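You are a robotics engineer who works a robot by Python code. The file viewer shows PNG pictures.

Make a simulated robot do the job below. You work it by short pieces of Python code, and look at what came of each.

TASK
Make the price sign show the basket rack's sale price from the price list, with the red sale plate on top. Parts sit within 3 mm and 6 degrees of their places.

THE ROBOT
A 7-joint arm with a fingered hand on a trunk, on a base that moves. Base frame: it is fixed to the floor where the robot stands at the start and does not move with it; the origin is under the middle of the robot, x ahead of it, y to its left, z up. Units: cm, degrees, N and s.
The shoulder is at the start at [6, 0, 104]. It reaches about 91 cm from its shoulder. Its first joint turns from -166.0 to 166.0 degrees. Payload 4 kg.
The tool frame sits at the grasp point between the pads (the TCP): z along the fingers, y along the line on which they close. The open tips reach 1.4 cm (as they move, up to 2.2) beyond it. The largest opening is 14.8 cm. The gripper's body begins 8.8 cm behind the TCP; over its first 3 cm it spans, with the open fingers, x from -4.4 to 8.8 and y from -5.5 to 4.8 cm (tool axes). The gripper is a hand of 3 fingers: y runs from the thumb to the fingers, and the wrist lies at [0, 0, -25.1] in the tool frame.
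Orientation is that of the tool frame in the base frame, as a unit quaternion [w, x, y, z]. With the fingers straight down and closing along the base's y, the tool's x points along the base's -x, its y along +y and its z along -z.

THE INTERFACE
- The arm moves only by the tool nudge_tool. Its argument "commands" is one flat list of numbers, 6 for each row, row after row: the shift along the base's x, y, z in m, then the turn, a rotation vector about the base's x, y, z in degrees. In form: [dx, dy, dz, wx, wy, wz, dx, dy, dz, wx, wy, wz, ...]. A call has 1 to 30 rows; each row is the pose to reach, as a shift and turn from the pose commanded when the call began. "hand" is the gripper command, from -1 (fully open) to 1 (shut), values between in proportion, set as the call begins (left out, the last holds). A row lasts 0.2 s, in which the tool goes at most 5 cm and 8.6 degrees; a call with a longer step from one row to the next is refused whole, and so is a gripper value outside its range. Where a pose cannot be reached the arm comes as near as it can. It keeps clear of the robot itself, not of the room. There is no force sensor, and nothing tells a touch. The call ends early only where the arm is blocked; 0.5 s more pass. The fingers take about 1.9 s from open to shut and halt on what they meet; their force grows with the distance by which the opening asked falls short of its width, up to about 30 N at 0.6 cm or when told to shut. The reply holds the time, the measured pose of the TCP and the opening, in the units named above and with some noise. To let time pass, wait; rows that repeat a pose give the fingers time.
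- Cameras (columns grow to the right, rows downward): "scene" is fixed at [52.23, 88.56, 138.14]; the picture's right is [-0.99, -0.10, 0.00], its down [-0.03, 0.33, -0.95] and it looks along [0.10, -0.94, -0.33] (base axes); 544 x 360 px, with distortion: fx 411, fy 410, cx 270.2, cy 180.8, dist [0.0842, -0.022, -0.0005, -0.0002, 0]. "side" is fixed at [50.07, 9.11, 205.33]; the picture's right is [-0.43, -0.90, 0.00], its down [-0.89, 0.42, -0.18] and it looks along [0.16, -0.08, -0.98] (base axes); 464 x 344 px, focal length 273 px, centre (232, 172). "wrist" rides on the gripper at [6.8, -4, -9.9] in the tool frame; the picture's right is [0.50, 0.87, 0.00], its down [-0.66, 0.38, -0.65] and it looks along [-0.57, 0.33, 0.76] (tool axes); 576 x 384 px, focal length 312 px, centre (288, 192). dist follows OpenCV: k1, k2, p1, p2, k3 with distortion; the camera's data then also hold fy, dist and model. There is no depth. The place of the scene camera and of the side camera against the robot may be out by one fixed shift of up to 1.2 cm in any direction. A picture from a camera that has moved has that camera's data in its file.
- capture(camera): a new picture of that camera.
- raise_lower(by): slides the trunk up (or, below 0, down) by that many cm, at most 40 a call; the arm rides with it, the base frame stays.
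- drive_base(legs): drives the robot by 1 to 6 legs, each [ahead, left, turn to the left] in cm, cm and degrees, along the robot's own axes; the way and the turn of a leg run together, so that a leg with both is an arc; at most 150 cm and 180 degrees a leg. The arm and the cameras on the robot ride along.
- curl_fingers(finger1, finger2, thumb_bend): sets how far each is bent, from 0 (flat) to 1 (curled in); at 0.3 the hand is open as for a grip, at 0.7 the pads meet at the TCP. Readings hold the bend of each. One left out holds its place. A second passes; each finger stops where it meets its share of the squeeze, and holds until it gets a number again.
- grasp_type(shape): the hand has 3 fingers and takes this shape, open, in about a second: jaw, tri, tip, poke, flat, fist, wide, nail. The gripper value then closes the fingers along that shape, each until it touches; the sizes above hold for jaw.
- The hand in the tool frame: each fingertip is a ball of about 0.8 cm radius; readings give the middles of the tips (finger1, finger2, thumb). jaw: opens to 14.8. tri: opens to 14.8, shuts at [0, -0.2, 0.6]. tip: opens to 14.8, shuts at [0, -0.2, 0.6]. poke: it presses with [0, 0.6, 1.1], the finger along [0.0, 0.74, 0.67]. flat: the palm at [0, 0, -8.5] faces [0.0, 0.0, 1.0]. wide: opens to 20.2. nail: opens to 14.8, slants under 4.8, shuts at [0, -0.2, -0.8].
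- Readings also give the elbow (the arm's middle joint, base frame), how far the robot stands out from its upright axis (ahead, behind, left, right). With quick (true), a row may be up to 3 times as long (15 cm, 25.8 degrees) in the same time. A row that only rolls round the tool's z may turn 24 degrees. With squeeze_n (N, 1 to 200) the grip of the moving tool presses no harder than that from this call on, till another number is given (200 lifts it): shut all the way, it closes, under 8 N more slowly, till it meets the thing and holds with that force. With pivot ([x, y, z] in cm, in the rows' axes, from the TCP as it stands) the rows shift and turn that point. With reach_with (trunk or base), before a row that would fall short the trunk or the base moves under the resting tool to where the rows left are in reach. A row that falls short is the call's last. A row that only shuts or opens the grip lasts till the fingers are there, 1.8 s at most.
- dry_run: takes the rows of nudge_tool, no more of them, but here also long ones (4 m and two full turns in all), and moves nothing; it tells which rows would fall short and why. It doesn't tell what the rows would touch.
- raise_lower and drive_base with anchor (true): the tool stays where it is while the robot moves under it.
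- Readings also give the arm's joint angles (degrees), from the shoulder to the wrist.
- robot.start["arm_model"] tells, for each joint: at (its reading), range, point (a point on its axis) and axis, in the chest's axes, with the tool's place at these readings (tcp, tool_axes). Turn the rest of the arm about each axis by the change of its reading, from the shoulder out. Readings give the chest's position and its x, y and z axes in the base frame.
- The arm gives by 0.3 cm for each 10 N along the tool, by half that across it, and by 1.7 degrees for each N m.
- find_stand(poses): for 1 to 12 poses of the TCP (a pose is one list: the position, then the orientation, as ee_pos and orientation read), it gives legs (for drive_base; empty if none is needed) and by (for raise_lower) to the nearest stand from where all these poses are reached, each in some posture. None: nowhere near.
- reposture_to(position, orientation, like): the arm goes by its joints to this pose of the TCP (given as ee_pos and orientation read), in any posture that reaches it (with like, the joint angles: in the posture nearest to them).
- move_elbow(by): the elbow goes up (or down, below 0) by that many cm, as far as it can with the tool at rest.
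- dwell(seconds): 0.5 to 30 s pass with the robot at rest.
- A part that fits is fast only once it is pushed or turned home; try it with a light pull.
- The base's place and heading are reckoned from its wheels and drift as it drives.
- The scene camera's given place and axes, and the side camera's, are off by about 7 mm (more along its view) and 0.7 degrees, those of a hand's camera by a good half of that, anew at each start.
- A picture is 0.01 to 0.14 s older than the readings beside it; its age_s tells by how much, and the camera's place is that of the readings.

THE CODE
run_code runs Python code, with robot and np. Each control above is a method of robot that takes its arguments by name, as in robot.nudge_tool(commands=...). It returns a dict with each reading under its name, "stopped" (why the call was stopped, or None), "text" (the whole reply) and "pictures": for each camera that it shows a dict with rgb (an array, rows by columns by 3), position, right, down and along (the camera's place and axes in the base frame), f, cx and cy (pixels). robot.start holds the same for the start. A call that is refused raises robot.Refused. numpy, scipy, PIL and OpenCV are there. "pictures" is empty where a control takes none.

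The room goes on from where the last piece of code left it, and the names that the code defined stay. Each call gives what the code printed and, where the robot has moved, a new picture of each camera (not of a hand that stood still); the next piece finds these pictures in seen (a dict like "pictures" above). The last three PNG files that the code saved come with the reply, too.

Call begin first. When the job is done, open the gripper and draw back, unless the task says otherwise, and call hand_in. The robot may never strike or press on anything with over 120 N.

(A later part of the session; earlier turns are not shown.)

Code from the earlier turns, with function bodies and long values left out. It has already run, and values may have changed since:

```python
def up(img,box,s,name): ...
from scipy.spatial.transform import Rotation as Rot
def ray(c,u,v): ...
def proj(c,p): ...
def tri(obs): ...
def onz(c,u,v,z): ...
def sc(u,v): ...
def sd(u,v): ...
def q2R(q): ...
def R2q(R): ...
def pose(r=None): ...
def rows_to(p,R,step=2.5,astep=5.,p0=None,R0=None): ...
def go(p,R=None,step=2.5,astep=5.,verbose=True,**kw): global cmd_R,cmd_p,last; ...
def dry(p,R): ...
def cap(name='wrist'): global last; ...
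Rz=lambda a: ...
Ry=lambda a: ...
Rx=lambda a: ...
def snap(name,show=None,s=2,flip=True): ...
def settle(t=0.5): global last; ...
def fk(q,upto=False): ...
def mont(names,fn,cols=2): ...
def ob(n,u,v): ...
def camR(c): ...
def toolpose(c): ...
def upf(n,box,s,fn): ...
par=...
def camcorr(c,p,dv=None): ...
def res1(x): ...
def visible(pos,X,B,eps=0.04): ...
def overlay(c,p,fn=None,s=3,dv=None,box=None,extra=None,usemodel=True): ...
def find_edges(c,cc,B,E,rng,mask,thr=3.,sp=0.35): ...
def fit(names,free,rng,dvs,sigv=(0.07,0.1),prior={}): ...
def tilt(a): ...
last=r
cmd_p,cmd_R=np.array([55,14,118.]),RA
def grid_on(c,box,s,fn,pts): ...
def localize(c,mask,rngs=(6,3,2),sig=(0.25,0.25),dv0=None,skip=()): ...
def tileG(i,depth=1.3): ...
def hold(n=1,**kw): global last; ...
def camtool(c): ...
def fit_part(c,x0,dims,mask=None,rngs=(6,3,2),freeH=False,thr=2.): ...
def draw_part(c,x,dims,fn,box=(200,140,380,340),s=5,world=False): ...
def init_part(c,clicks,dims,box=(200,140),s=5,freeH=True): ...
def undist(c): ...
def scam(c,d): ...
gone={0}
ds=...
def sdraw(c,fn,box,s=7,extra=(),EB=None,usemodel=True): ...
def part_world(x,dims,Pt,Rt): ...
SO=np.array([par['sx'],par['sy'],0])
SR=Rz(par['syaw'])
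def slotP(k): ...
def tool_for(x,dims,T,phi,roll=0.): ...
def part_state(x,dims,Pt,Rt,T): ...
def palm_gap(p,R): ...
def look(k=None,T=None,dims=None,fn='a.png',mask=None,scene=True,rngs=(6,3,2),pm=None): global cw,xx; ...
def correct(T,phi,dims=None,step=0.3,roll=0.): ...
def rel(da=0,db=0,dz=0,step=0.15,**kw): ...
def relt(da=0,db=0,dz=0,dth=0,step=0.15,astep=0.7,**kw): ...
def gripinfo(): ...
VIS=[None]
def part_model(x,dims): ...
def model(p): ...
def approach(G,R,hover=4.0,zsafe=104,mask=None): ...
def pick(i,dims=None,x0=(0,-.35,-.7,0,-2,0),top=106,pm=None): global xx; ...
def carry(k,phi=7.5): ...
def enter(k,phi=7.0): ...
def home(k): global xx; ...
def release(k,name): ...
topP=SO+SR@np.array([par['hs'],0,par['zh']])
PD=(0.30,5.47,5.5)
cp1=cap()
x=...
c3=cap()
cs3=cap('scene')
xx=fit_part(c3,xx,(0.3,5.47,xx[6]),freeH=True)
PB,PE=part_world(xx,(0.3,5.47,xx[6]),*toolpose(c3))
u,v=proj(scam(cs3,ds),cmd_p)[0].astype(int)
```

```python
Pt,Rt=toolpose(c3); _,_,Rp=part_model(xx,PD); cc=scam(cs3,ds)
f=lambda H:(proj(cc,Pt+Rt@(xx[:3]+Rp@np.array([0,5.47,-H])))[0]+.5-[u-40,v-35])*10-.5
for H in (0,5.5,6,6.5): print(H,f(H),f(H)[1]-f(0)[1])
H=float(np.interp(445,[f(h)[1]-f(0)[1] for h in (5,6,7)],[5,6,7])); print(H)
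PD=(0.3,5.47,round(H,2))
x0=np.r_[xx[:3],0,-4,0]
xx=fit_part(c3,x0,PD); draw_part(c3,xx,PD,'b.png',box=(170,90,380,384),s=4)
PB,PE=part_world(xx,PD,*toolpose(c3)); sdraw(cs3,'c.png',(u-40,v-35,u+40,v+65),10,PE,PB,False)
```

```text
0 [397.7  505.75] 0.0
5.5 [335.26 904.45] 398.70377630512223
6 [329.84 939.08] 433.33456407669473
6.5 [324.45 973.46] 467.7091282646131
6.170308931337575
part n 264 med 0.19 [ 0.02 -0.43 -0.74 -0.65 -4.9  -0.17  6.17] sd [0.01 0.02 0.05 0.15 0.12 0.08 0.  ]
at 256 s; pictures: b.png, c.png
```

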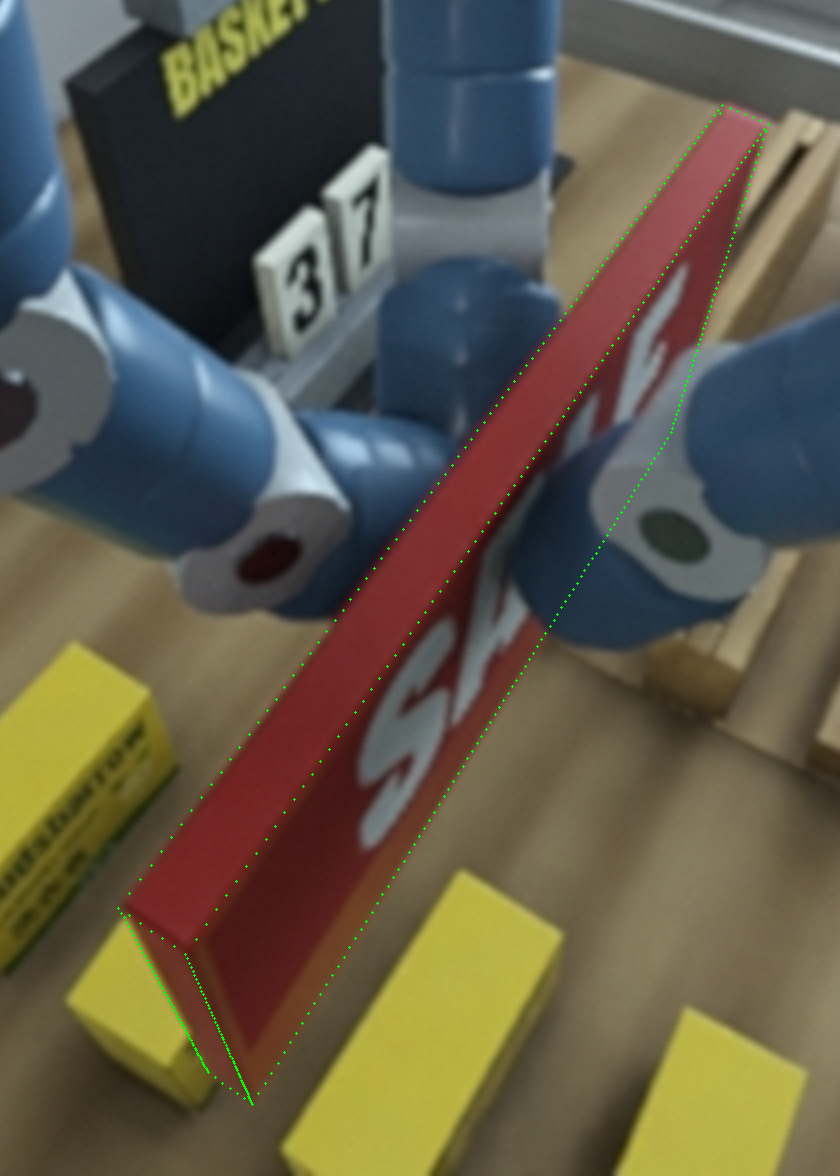

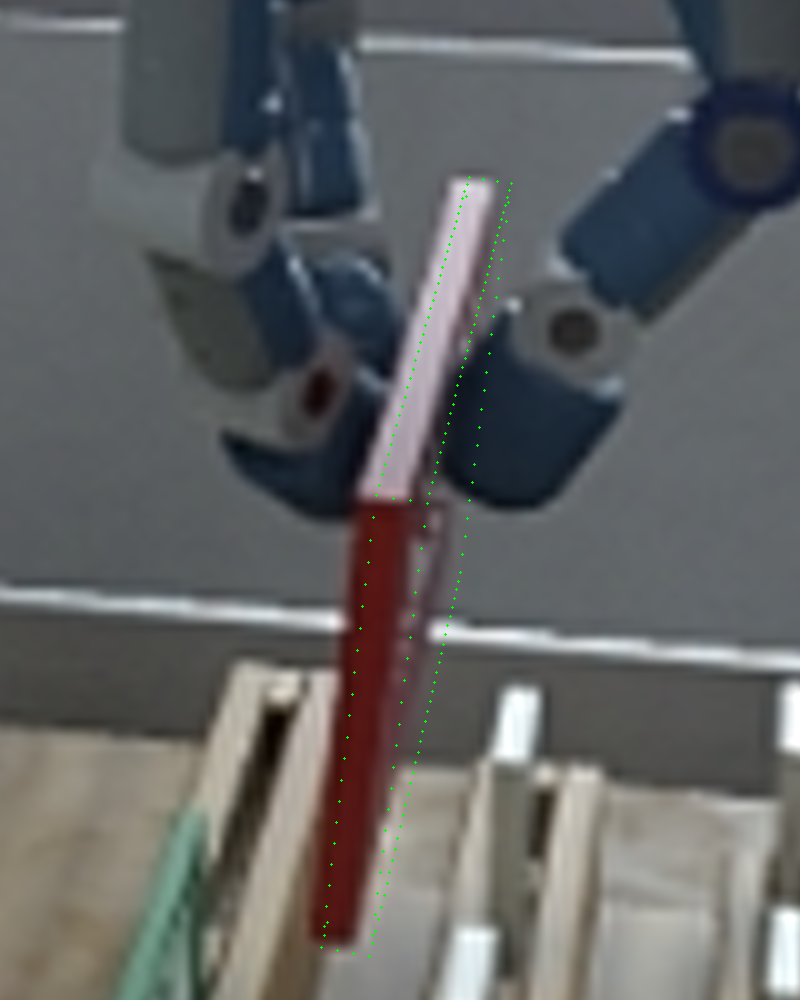

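```python
PD=(0.3,5.47,6.15)
p,R=tool_for(xx,PD,topP+SR@np.array([-0.08,0,1.0]),5.0); print(p,dry(p,R).split('\n')[0])
assert go([66,7.3,114],R,step=2.0); assert go(p+[-3,0.3,1.5],R,step=1.5); assert go(p,R,step=0.7); settle(0.7)
print(last['joint angles'])
def plook(fn='a.png',rngs=(6,3,2)):
    e,w=look(T=topP,dims=PD,fn=None,scene=False,rngs=rngs)
    if fn:
        draw_part(cw,xx,PD,fn,box=(160,90,400,384),s=4,world=True)
        cs=cap('scene');cs['und']=undist(cs);PB,PE=part_world(xx,PD,cw['P'],cw['R']);u,v=proj(scam(cs,ds),topP)[0].astype(int)
        sdraw(cs,'s.png',(u-45,v-70,u+45,v+40),9,PE,PB,True)
    return e,w
e,w=plook()
```

```text
[ 76.56   6.21 110.5 ] every row is in reach
at [ 66.24   7.33 113.83] err [ 0.24  0.03 -0.17] aerr [-0.31 -0.01  0.04] open 0.67 t 259.6
at [ 73.69   6.51 111.88] err [ 0.13  0.   -0.12] aerr [-0.48 -0.01 -0.04] open 0.67 t 261.2
at [ 76.45   6.26 110.4 ] err [-0.11  0.05 -0.1 ] aerr [ 0.17 -0.04 -0.12] open 0.67 t 262.7
[4.2, 54.0, 1.2, 34.1, -0.2, 91.7, 2.6]
part n 262 med 0.20 [-0.03 -0.44 -0.74  0.01 -5.13  0.04  6.15] sd [0.01 0.01 0.03 0.12 0.11 0.08 0.  ]
loc n 244 med 0.34 dv [-0.21  0.06  0.23  0.02 -0.36  0.01] sd [0.03 0.09 0.09] | true-cmd [-0.21  0.05  0.2 ] [ 0.22 -0.3  -0.01]
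bottom-target (a,b,z) [-0.25  0.1   1.2 ] rot [ 0.88 -5.53  0.2 ] palm gap (15.01, -5.07)
at 263 s; pictures: scene, wrist, side, a.png, s.png
```

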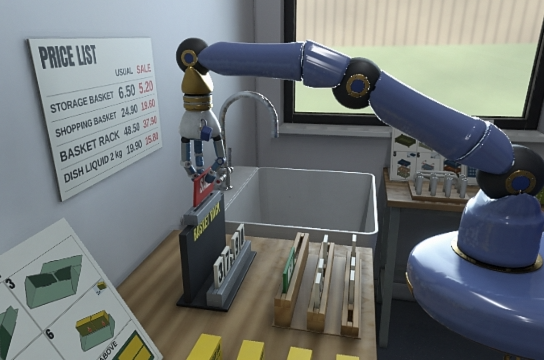

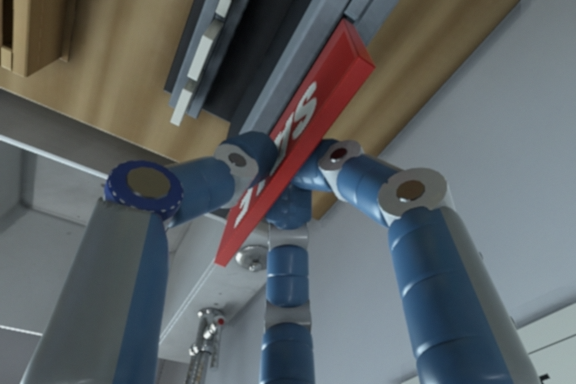

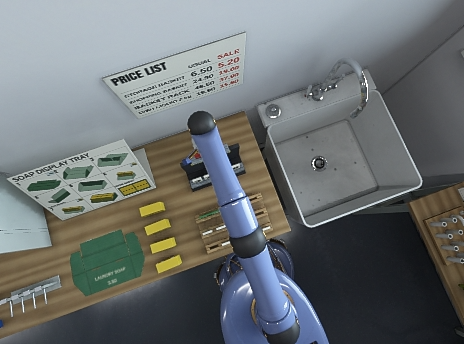

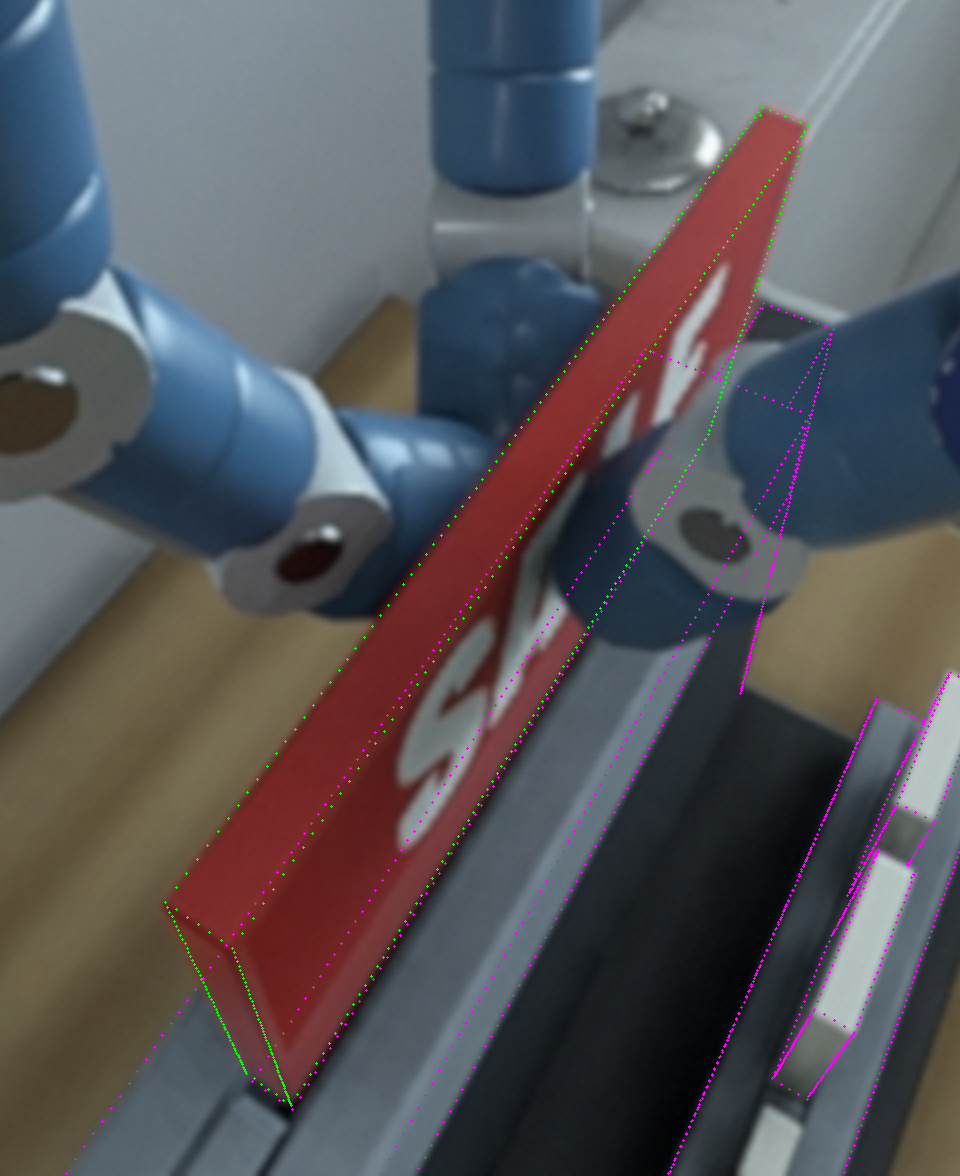

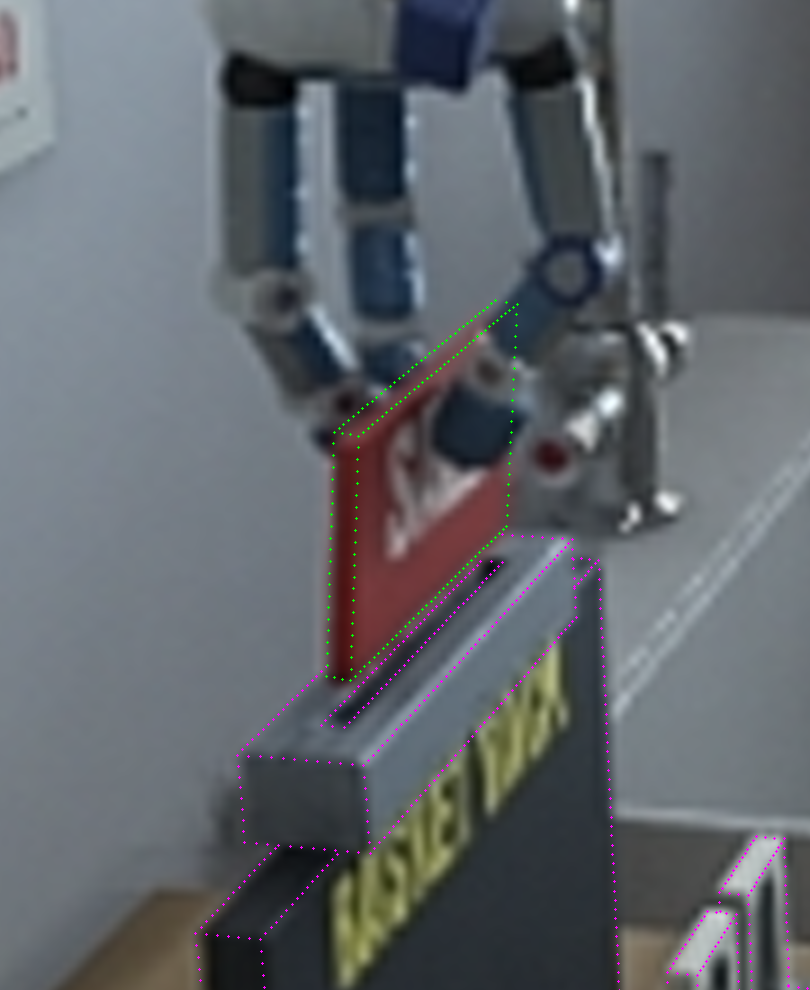

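```python
correct(topP+SR@np.array([-0.04,0,0.4]),5.0,dims=PD,roll=0.3); settle(0.6)
e,w=plook()
```

```text
at [ 76.92   6.14 109.61] err [ 0.1   0.   -0.09] aerr [ 0.14 -0.2   0.09] open 0.67 t 264.4
part n 259 med 0.22 [-0.03 -0.45 -0.76  0.18 -5.02  0.08  6.15] sd [0.01 0.01 0.03 0.15 0.11 0.09 0.  ]
loc n 249 med 0.34 dv [-0.17  0.04  0.15  0.03 -0.29 -0.  ] sd [0.03 0.09 0.08] | true-cmd [-0.15  0.04  0.14] [ 0.24 -0.42  0.13]
bottom-target (a,b,z) [0.01 0.01 0.35] rot [ 0.5  -5.01  0.2 ] palm gap (14.19, -5.45)
at 265 s; pictures: scene, wrist, side, a.png, s.png
```

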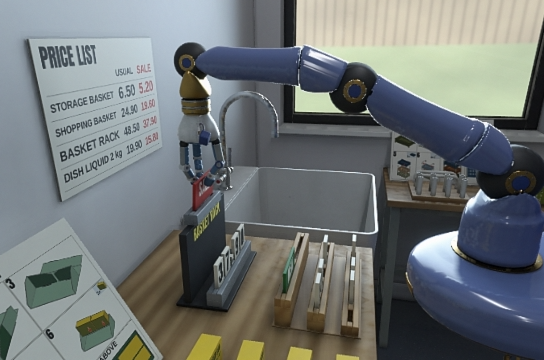

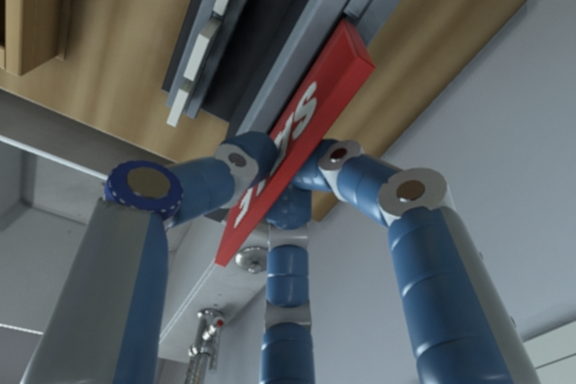

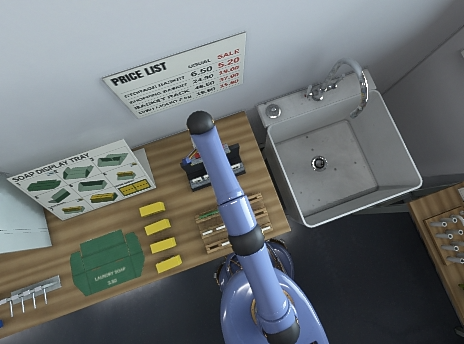

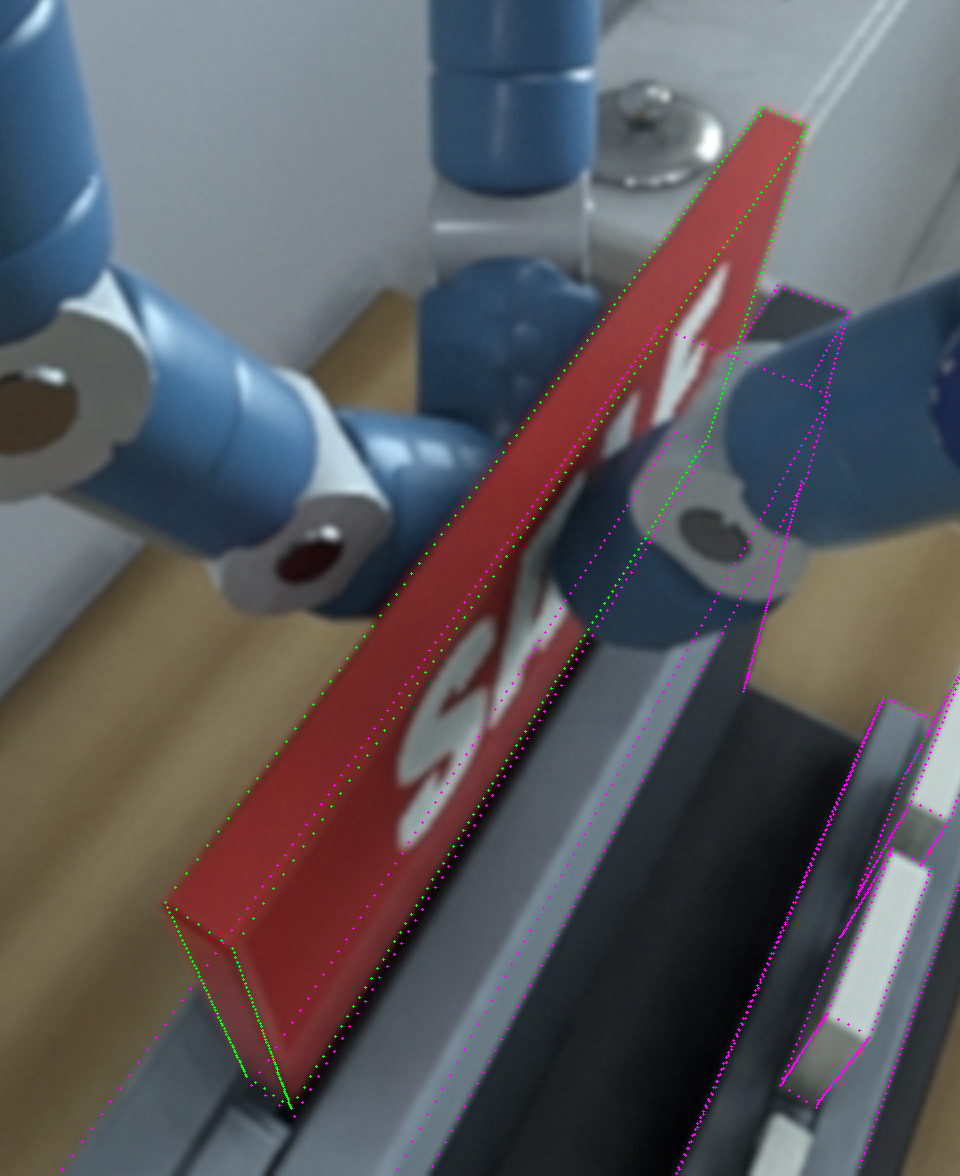

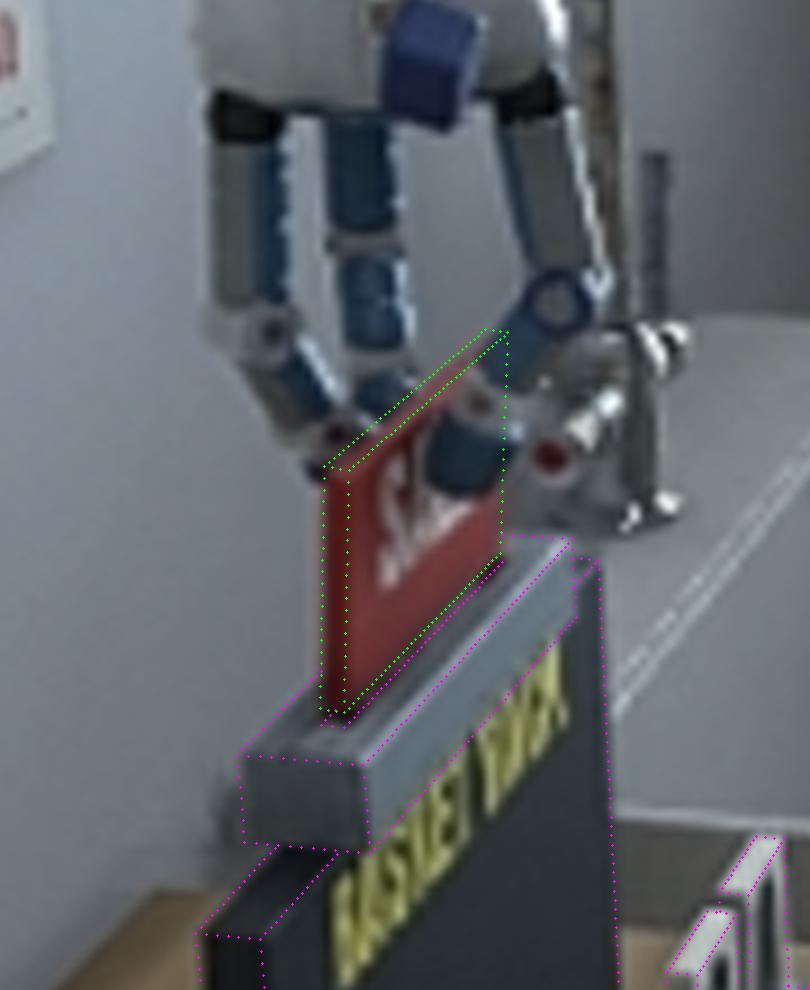

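```python
rel(0.02,0.02,-0.8); settle(0.5)
VIS[0]=5.0
e,w=plook(); print(last['fingertips']); print('top',SR.T@(cw['P']+cw['R']@xx[:3]-topP))
```

```text
at [ 76.97   6.37 109.06] err [0.13 0.21 0.16] aerr [ 0.21 -0.28  0.09] open 0.63 t 266.6
part n 214 med 0.27 [ 0.16 -0.46 -0.81 -4.06 -4.9   0.56  6.15] sd [0.01 0.01 0.03 0.24 0.36 0.14 0.  ]
loc n 243 med 0.35 dv [-0.13  0.12  0.19  0.08 -0.17 -0.03] sd [0.03 0.1  0.08] | true-cmd [-0.2   0.27  0.33] [ 0.28 -0.45  0.15]
bottom-target (a,b,z) [-0.03  0.   -0.19] rot [-3.7  -4.92  0.69] palm gap (13.58, -5.43)
[[0.71, 0.39, 0.54], [-0.48, 0.48, 0.38], [0.0, -1.22, 0.65]]
top [-0.56  0.39  5.92]
at 267 s; pictures: scene, wrist, side, a.png, s.png
```

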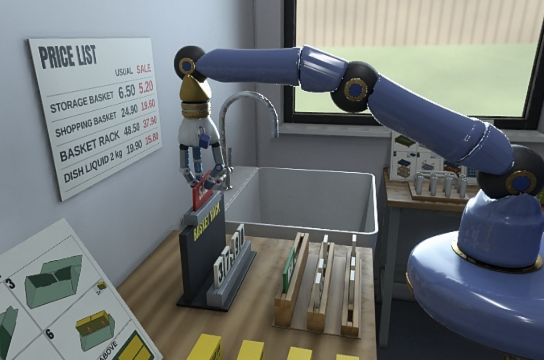

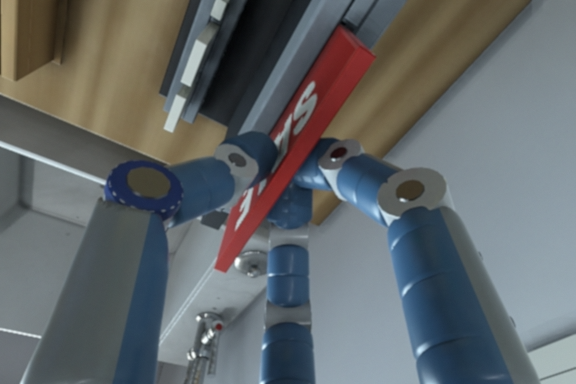

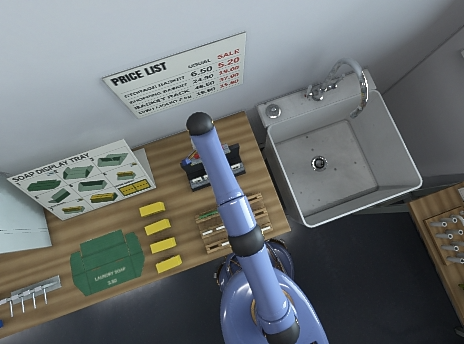

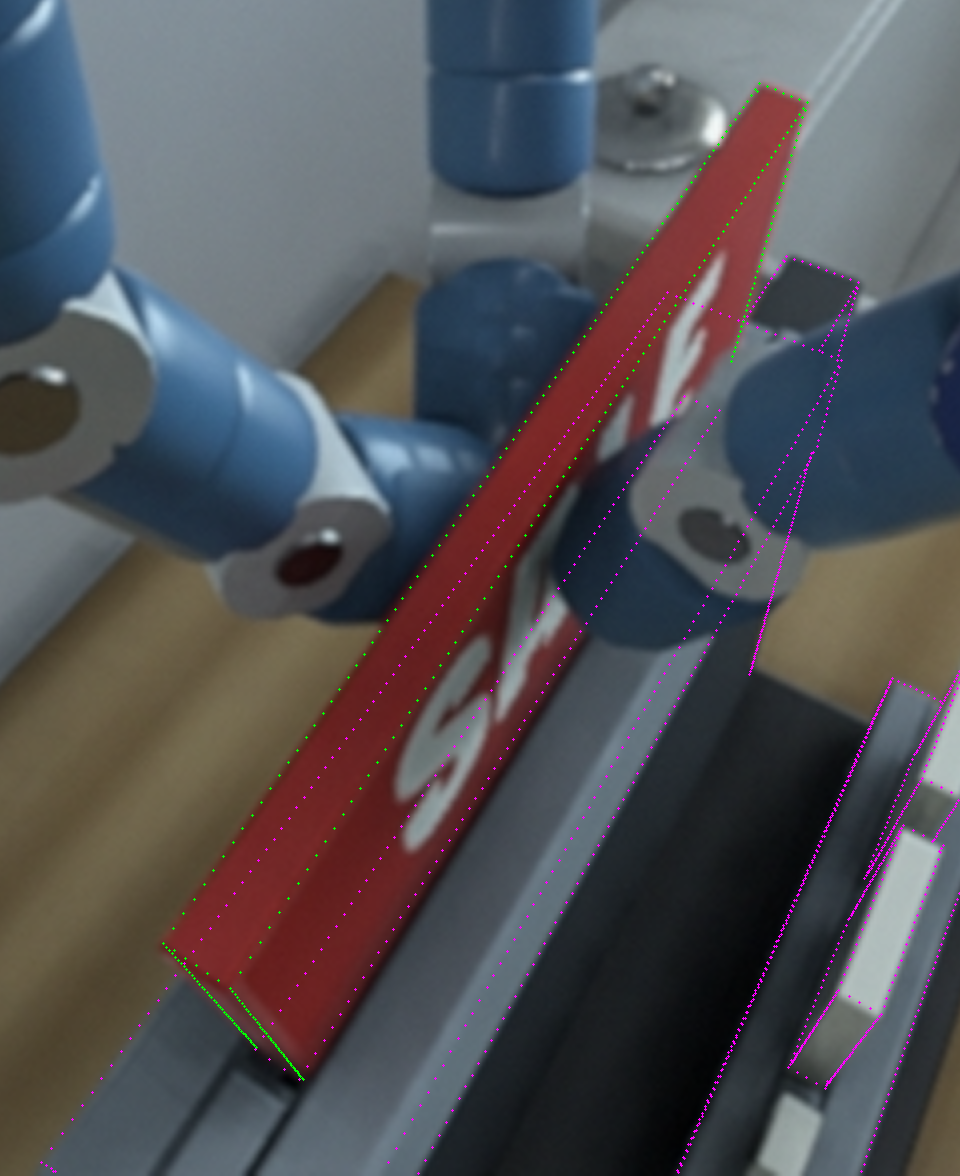

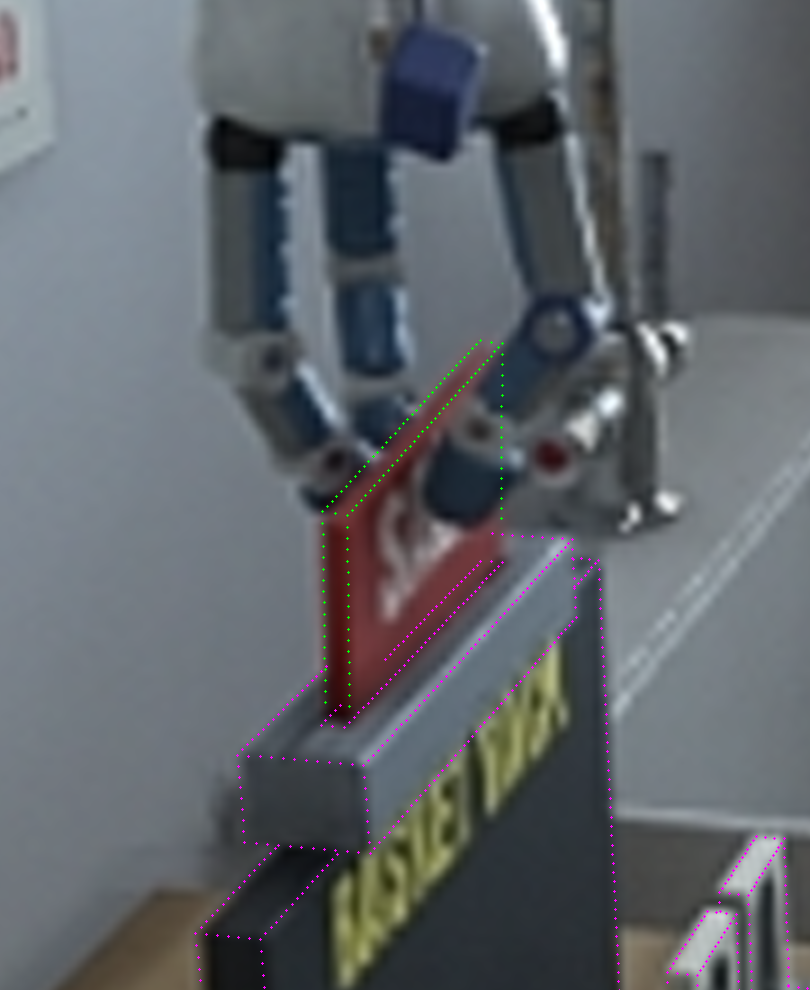

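```python
rel(0,0,1.3,step=0.25); settle(0.5)
VIS[0]=None
e,w=plook(fn=None)
correct(topP+SR@np.array([-0.02,0.22,0.55]),5.0,dims=PD,roll=0.0); settle(0.6)
e,w=plook()
upf(cw,(195,320,275,384),12,'b.png')
```

```text
at [ 77.     6.1  110.17] err [ 0.16 -0.06 -0.03] aerr [ 0.21 -0.28  0.09] open 0.6 t 268.5
part n 252 med 0.23 [ 0.05 -0.44 -0.7  -1.5  -4.53  0.02  6.15] sd [0.01 0.01 0.03 0.13 0.11 0.09 0.  ]
loc n 246 med 0.32 dv [-0.24  0.06  0.19  0.03 -0.3   0.03] sd [0.03 0.1  0.08] | true-cmd [-0.11  0.08  0.06] [ 0.19 -0.44  0.13]
bottom-target (a,b,z) [ 0.04 -0.04  0.71] rot [-1.23 -4.54  0.13] palm gap (14.62, -5.51)
at [ 76.78   6.36 109.96] err [ 0.02  0.05 -0.08] aerr [-0.09  0.01  0.24] open 0.6 t 269.8
part n 258 med 0.23 [-0.   -0.45 -0.73 -0.9  -4.74  0.21  6.15] sd [0.01 0.01 0.03 0.13 0.11 0.09 0.  ]
loc n 247 med 0.32 dv [-0.19  0.18  0.16  0.07 -0.32  0.03] sd [0.03 0.1  0.08] | true-cmd [-0.2   0.12  0.12] [-0.   -0.32  0.2 ]
bottom-target (a,b,z) [-0.11  0.26  0.65] rot [ 0.42 -5.09  0.28] palm gap (14.43, -5.27)
at 270 s; pictures: scene, wrist, side, a.png, s.png, b.png
```

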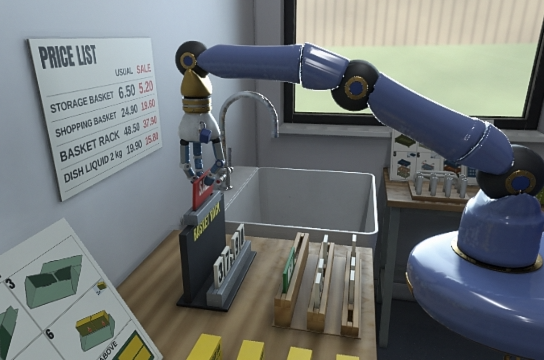

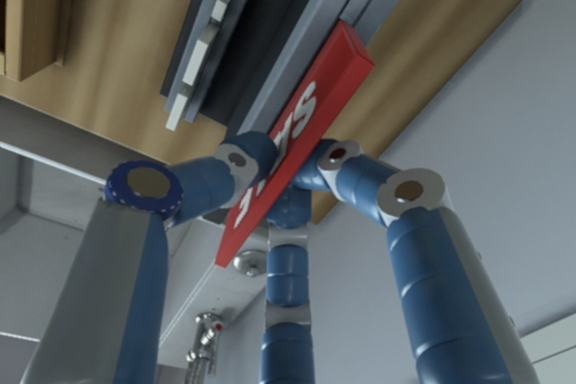

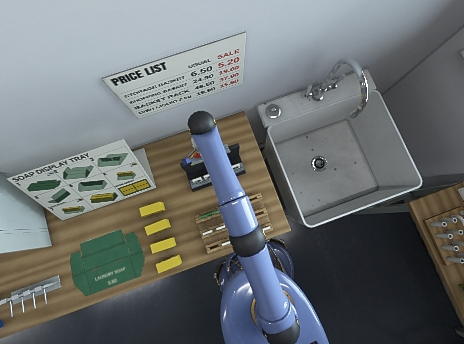

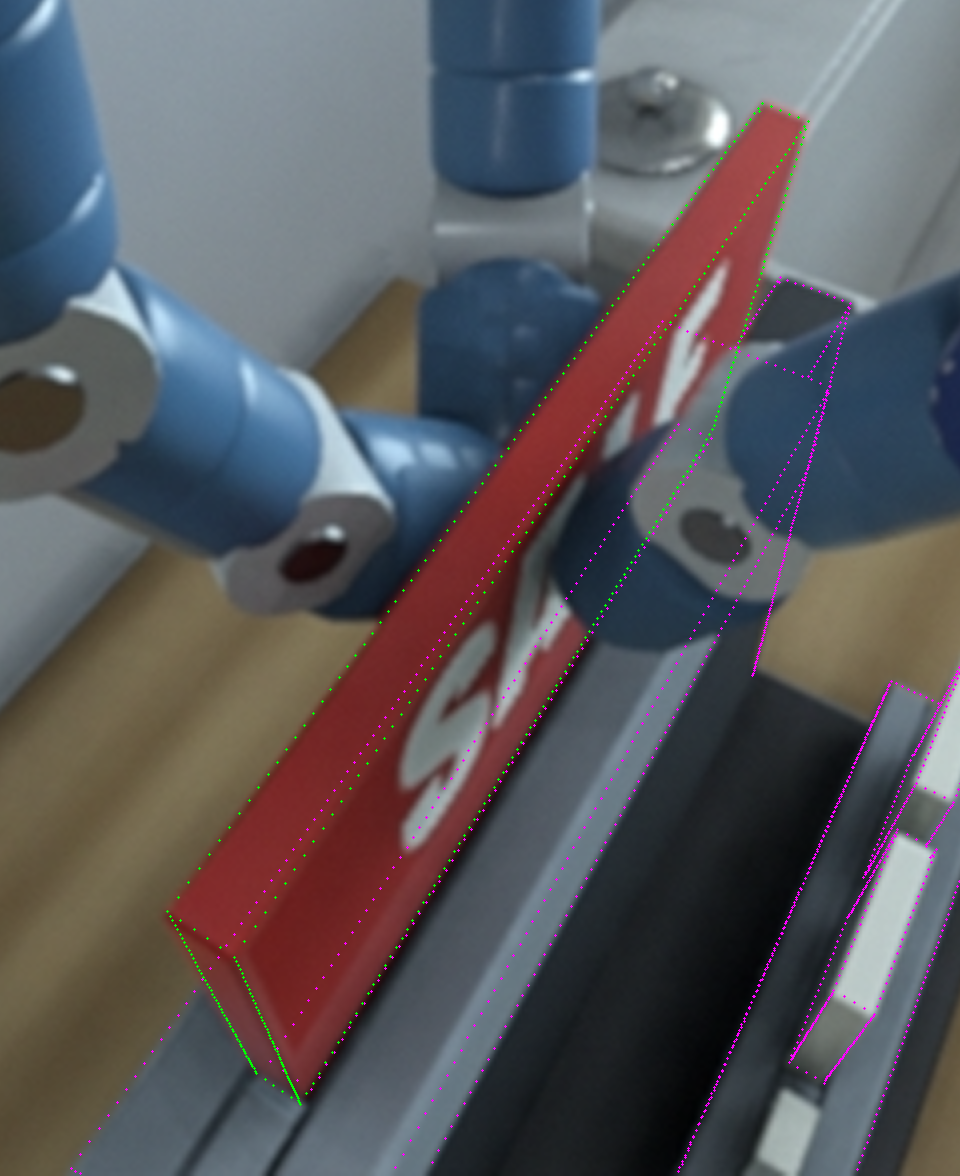

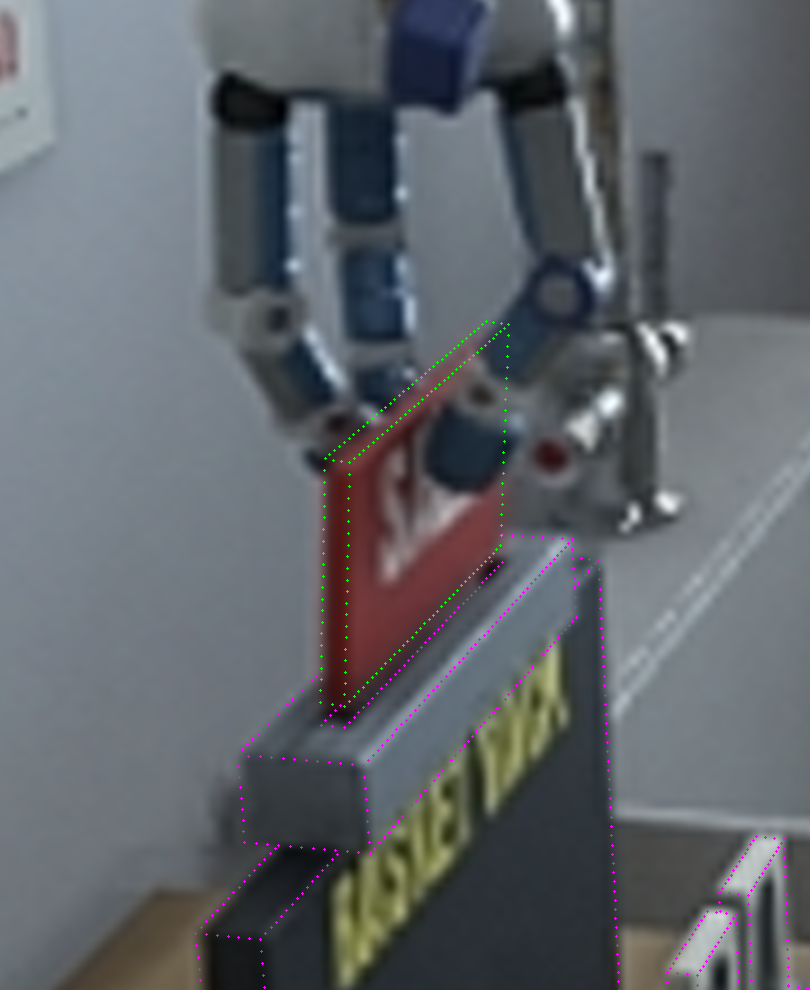

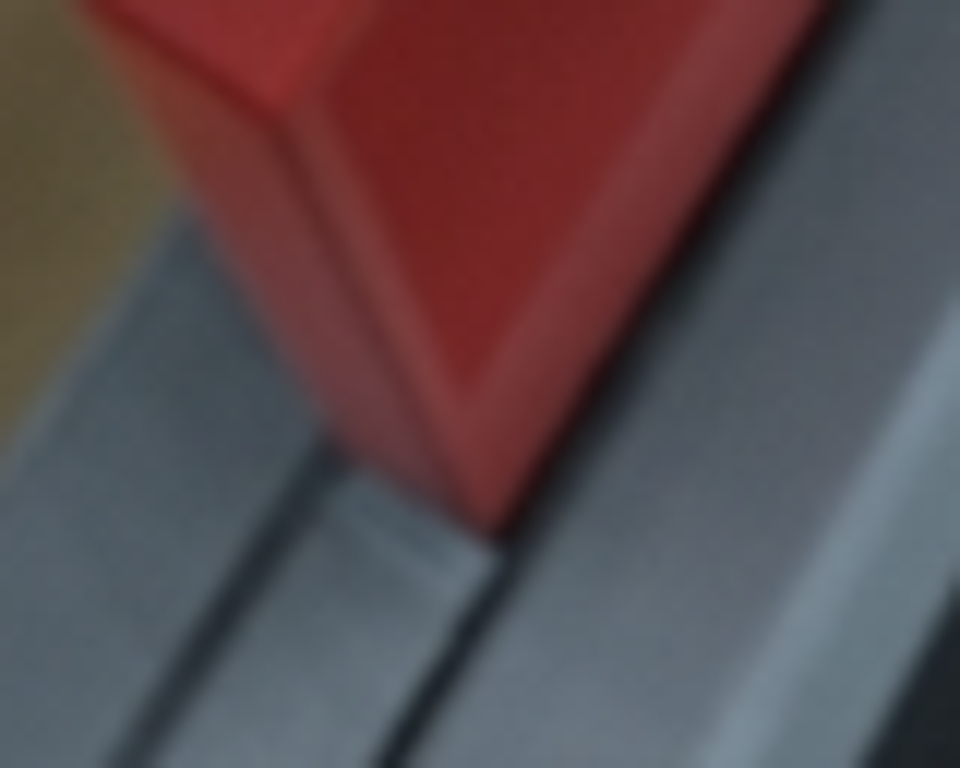

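```python
correct(topP+SR@np.array([-0.03,0.12,0.5]),5.0,dims=PD,roll=-2.0); settle(0.5)
e,w=plook(fn=None)
rel(0.0-e[0],0.12-e[1],0.02-e[2]); settle(0.5)
VIS[0]=5.3
e,w=plook(); upf(cw,(195,320,275,384),12,'b.png')
```

```text
at [ 76.97   6.37 109.9 ] err [ 0.11 -0.02  0.01] aerr [-0.06 -0.11 -0.1 ] open 0.6 t 271.3
part n 256 med 0.22 [-0.   -0.45 -0.74 -0.82 -4.64  0.25  6.15] sd [0.01 0.01 0.03 0.14 0.11 0.08 0.  ]
loc n 243 med 0.33 dv [-0.1  -0.01  0.19  0.02 -0.24  0.03] sd [0.03 0.1  0.09] | true-cmd [-0.11  0.12  0.13] [-0.04 -0.24 -0.07]
bottom-target (a,b,z) [0.04 0.13 0.51] rot [-1.97 -4.81 -0.33] palm gap (14.31, -5.48)
at [ 76.75   6.55 109.39] err [-0.07  0.17 -0.  ] aerr [-0.06 -0.11 -0.1 ] open 0.6 t 272.7
part n 203 med 0.26 [ 0.01 -0.47 -0.79 -0.24 -3.56  0.59  6.15] sd [0.01 0.01 0.04 0.28 0.45 0.16 0.  ]
loc n 237 med 0.35 dv [-0.18  0.19  0.16  0.09 -0.25  0.03] sd [0.03 0.09 0.08] | true-cmd [-0.17  0.07  0.11] [-0.05 -0.24 -0.07]
bottom-target (a,b,z) [-0.19  0.14  0.03] rot [-1.39 -3.74  0.  ] palm gap (13.78, -5.37)
at 273 s; pictures: scene, wrist, side, a.png, s.png, b.png
```

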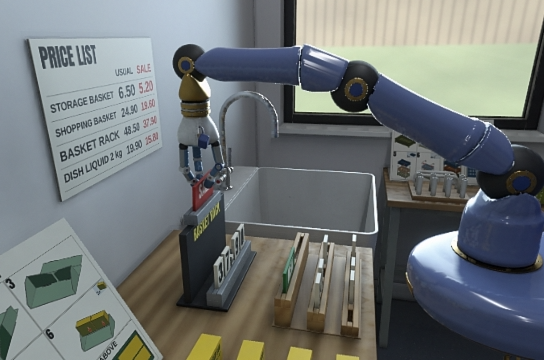

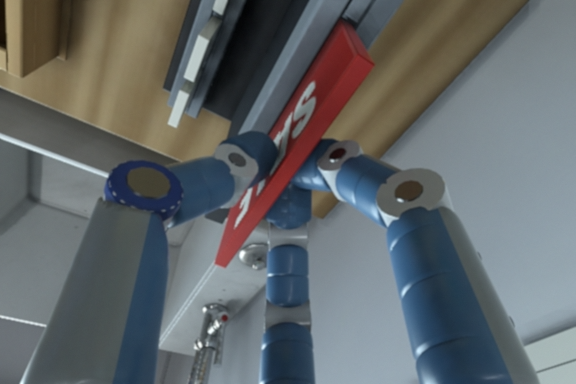

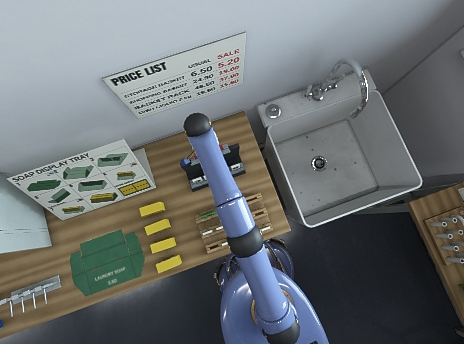

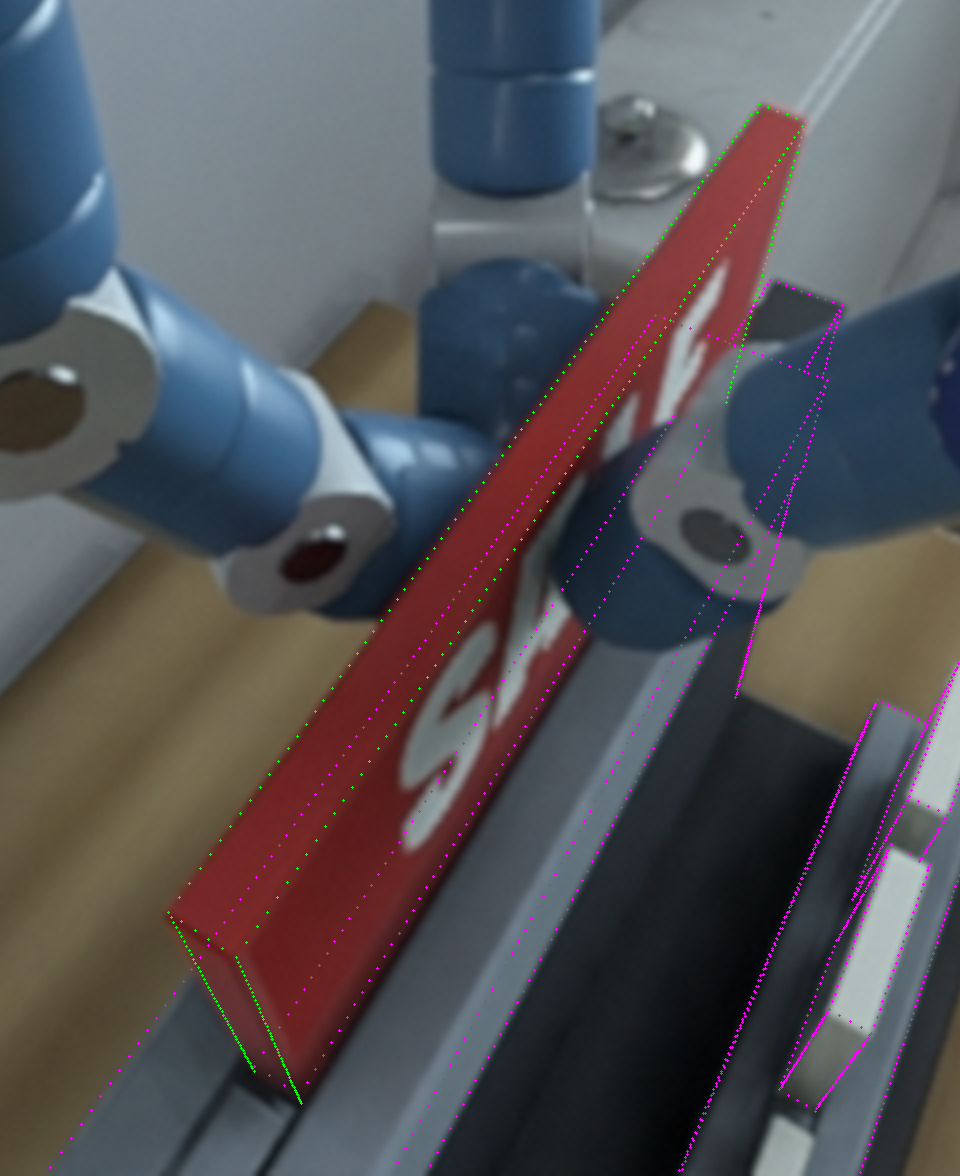

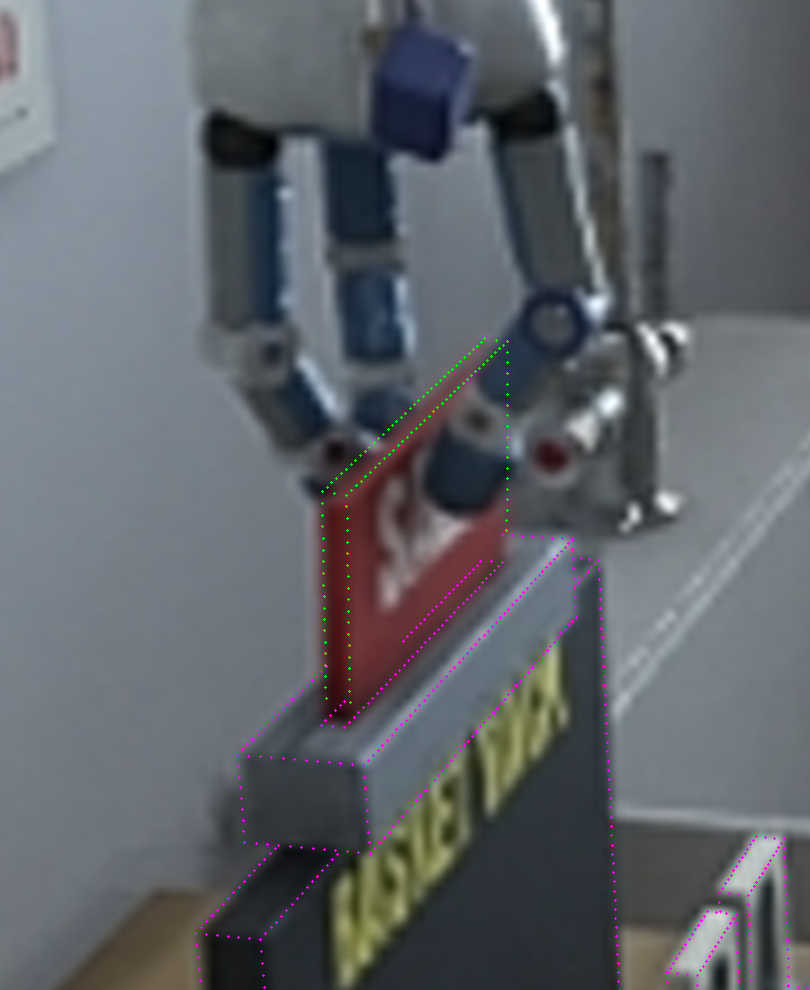

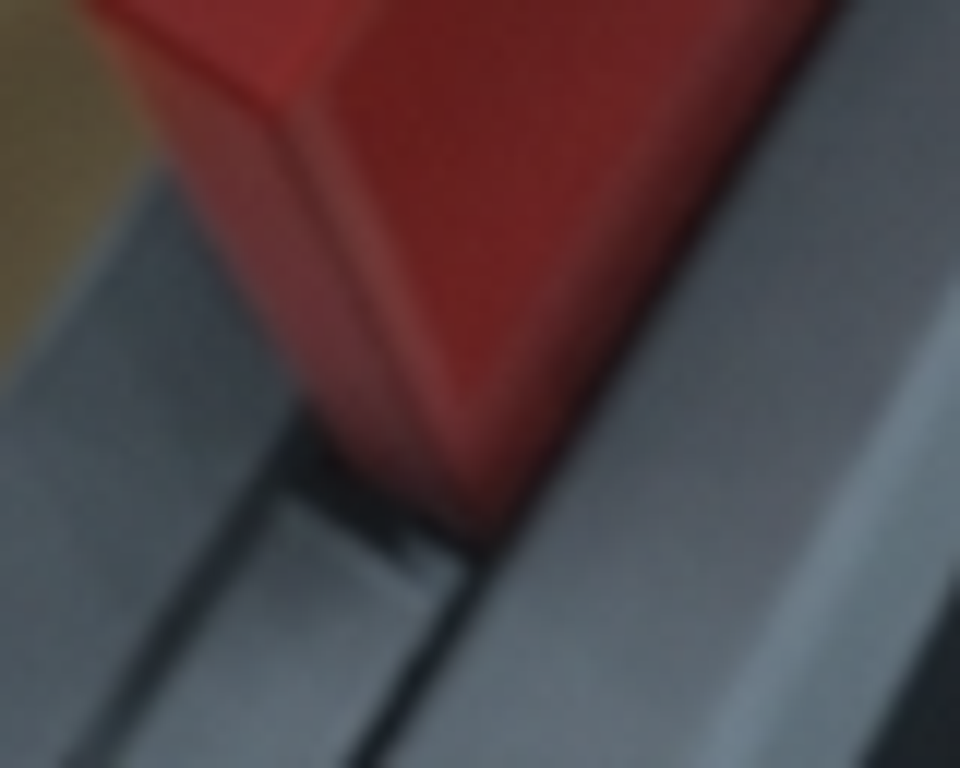

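```python
def relr(da=0,db=0,dz=0,droll=0,step=0.12):
    foot=np.array([0,-0.05,5.4])
    R=Rot.from_rotvec(SR[:,0]*droll,degrees=True).as_matrix()@cmd_R
    F=cmd_p+cmd_R@foot+SR@np.array([da,db,dz])
    return go(F-R@foot,R,step=step,astep=0.4)
rel(0.08,0.06,-0.08); relr(0.03,0,-0.42,1.7); settle(0.5)
VIS[0]=5.0
e,w=plook(); print('top',SR.T@(cw['P']+cw['R']@xx[:3]-topP)); upf(cw,(195,320,275,384),12,'b.png')
```

```text
at [ 76.86   6.4  109.16] err [-0.04 -0.03 -0.15] aerr [-0.06 -0.11 -0.1 ] open 0.6 t 273.9
at [ 76.92   6.26 108.93] err [ 0.01 -0.01  0.04] aerr [0.12 0.05 0.06] open 0.6 t 275.2
part n 205 med 0.24 [ 0.01 -0.45 -0.77 -0.44 -3.97  0.78  6.15] sd [0.01 0.01 0.04 0.28 0.47 0.16 0.  ]
loc n 249 med 0.32 dv [-0.11  0.09  0.11  0.04 -0.25  0.04] sd [0.03 0.09 0.07] | true-cmd [-0.22  0.08  0.16] [ 0.05 -0.17 -0.06]
bottom-target (a,b,z) [-0.08  0.2  -0.43] rot [ 0.2  -4.08  0.15] palm gap (13.38, -5.45)
top [-0.51  0.18  5.7 ]
at 276 s; pictures: scene, wrist, side, a.png, s.png, b.png
```

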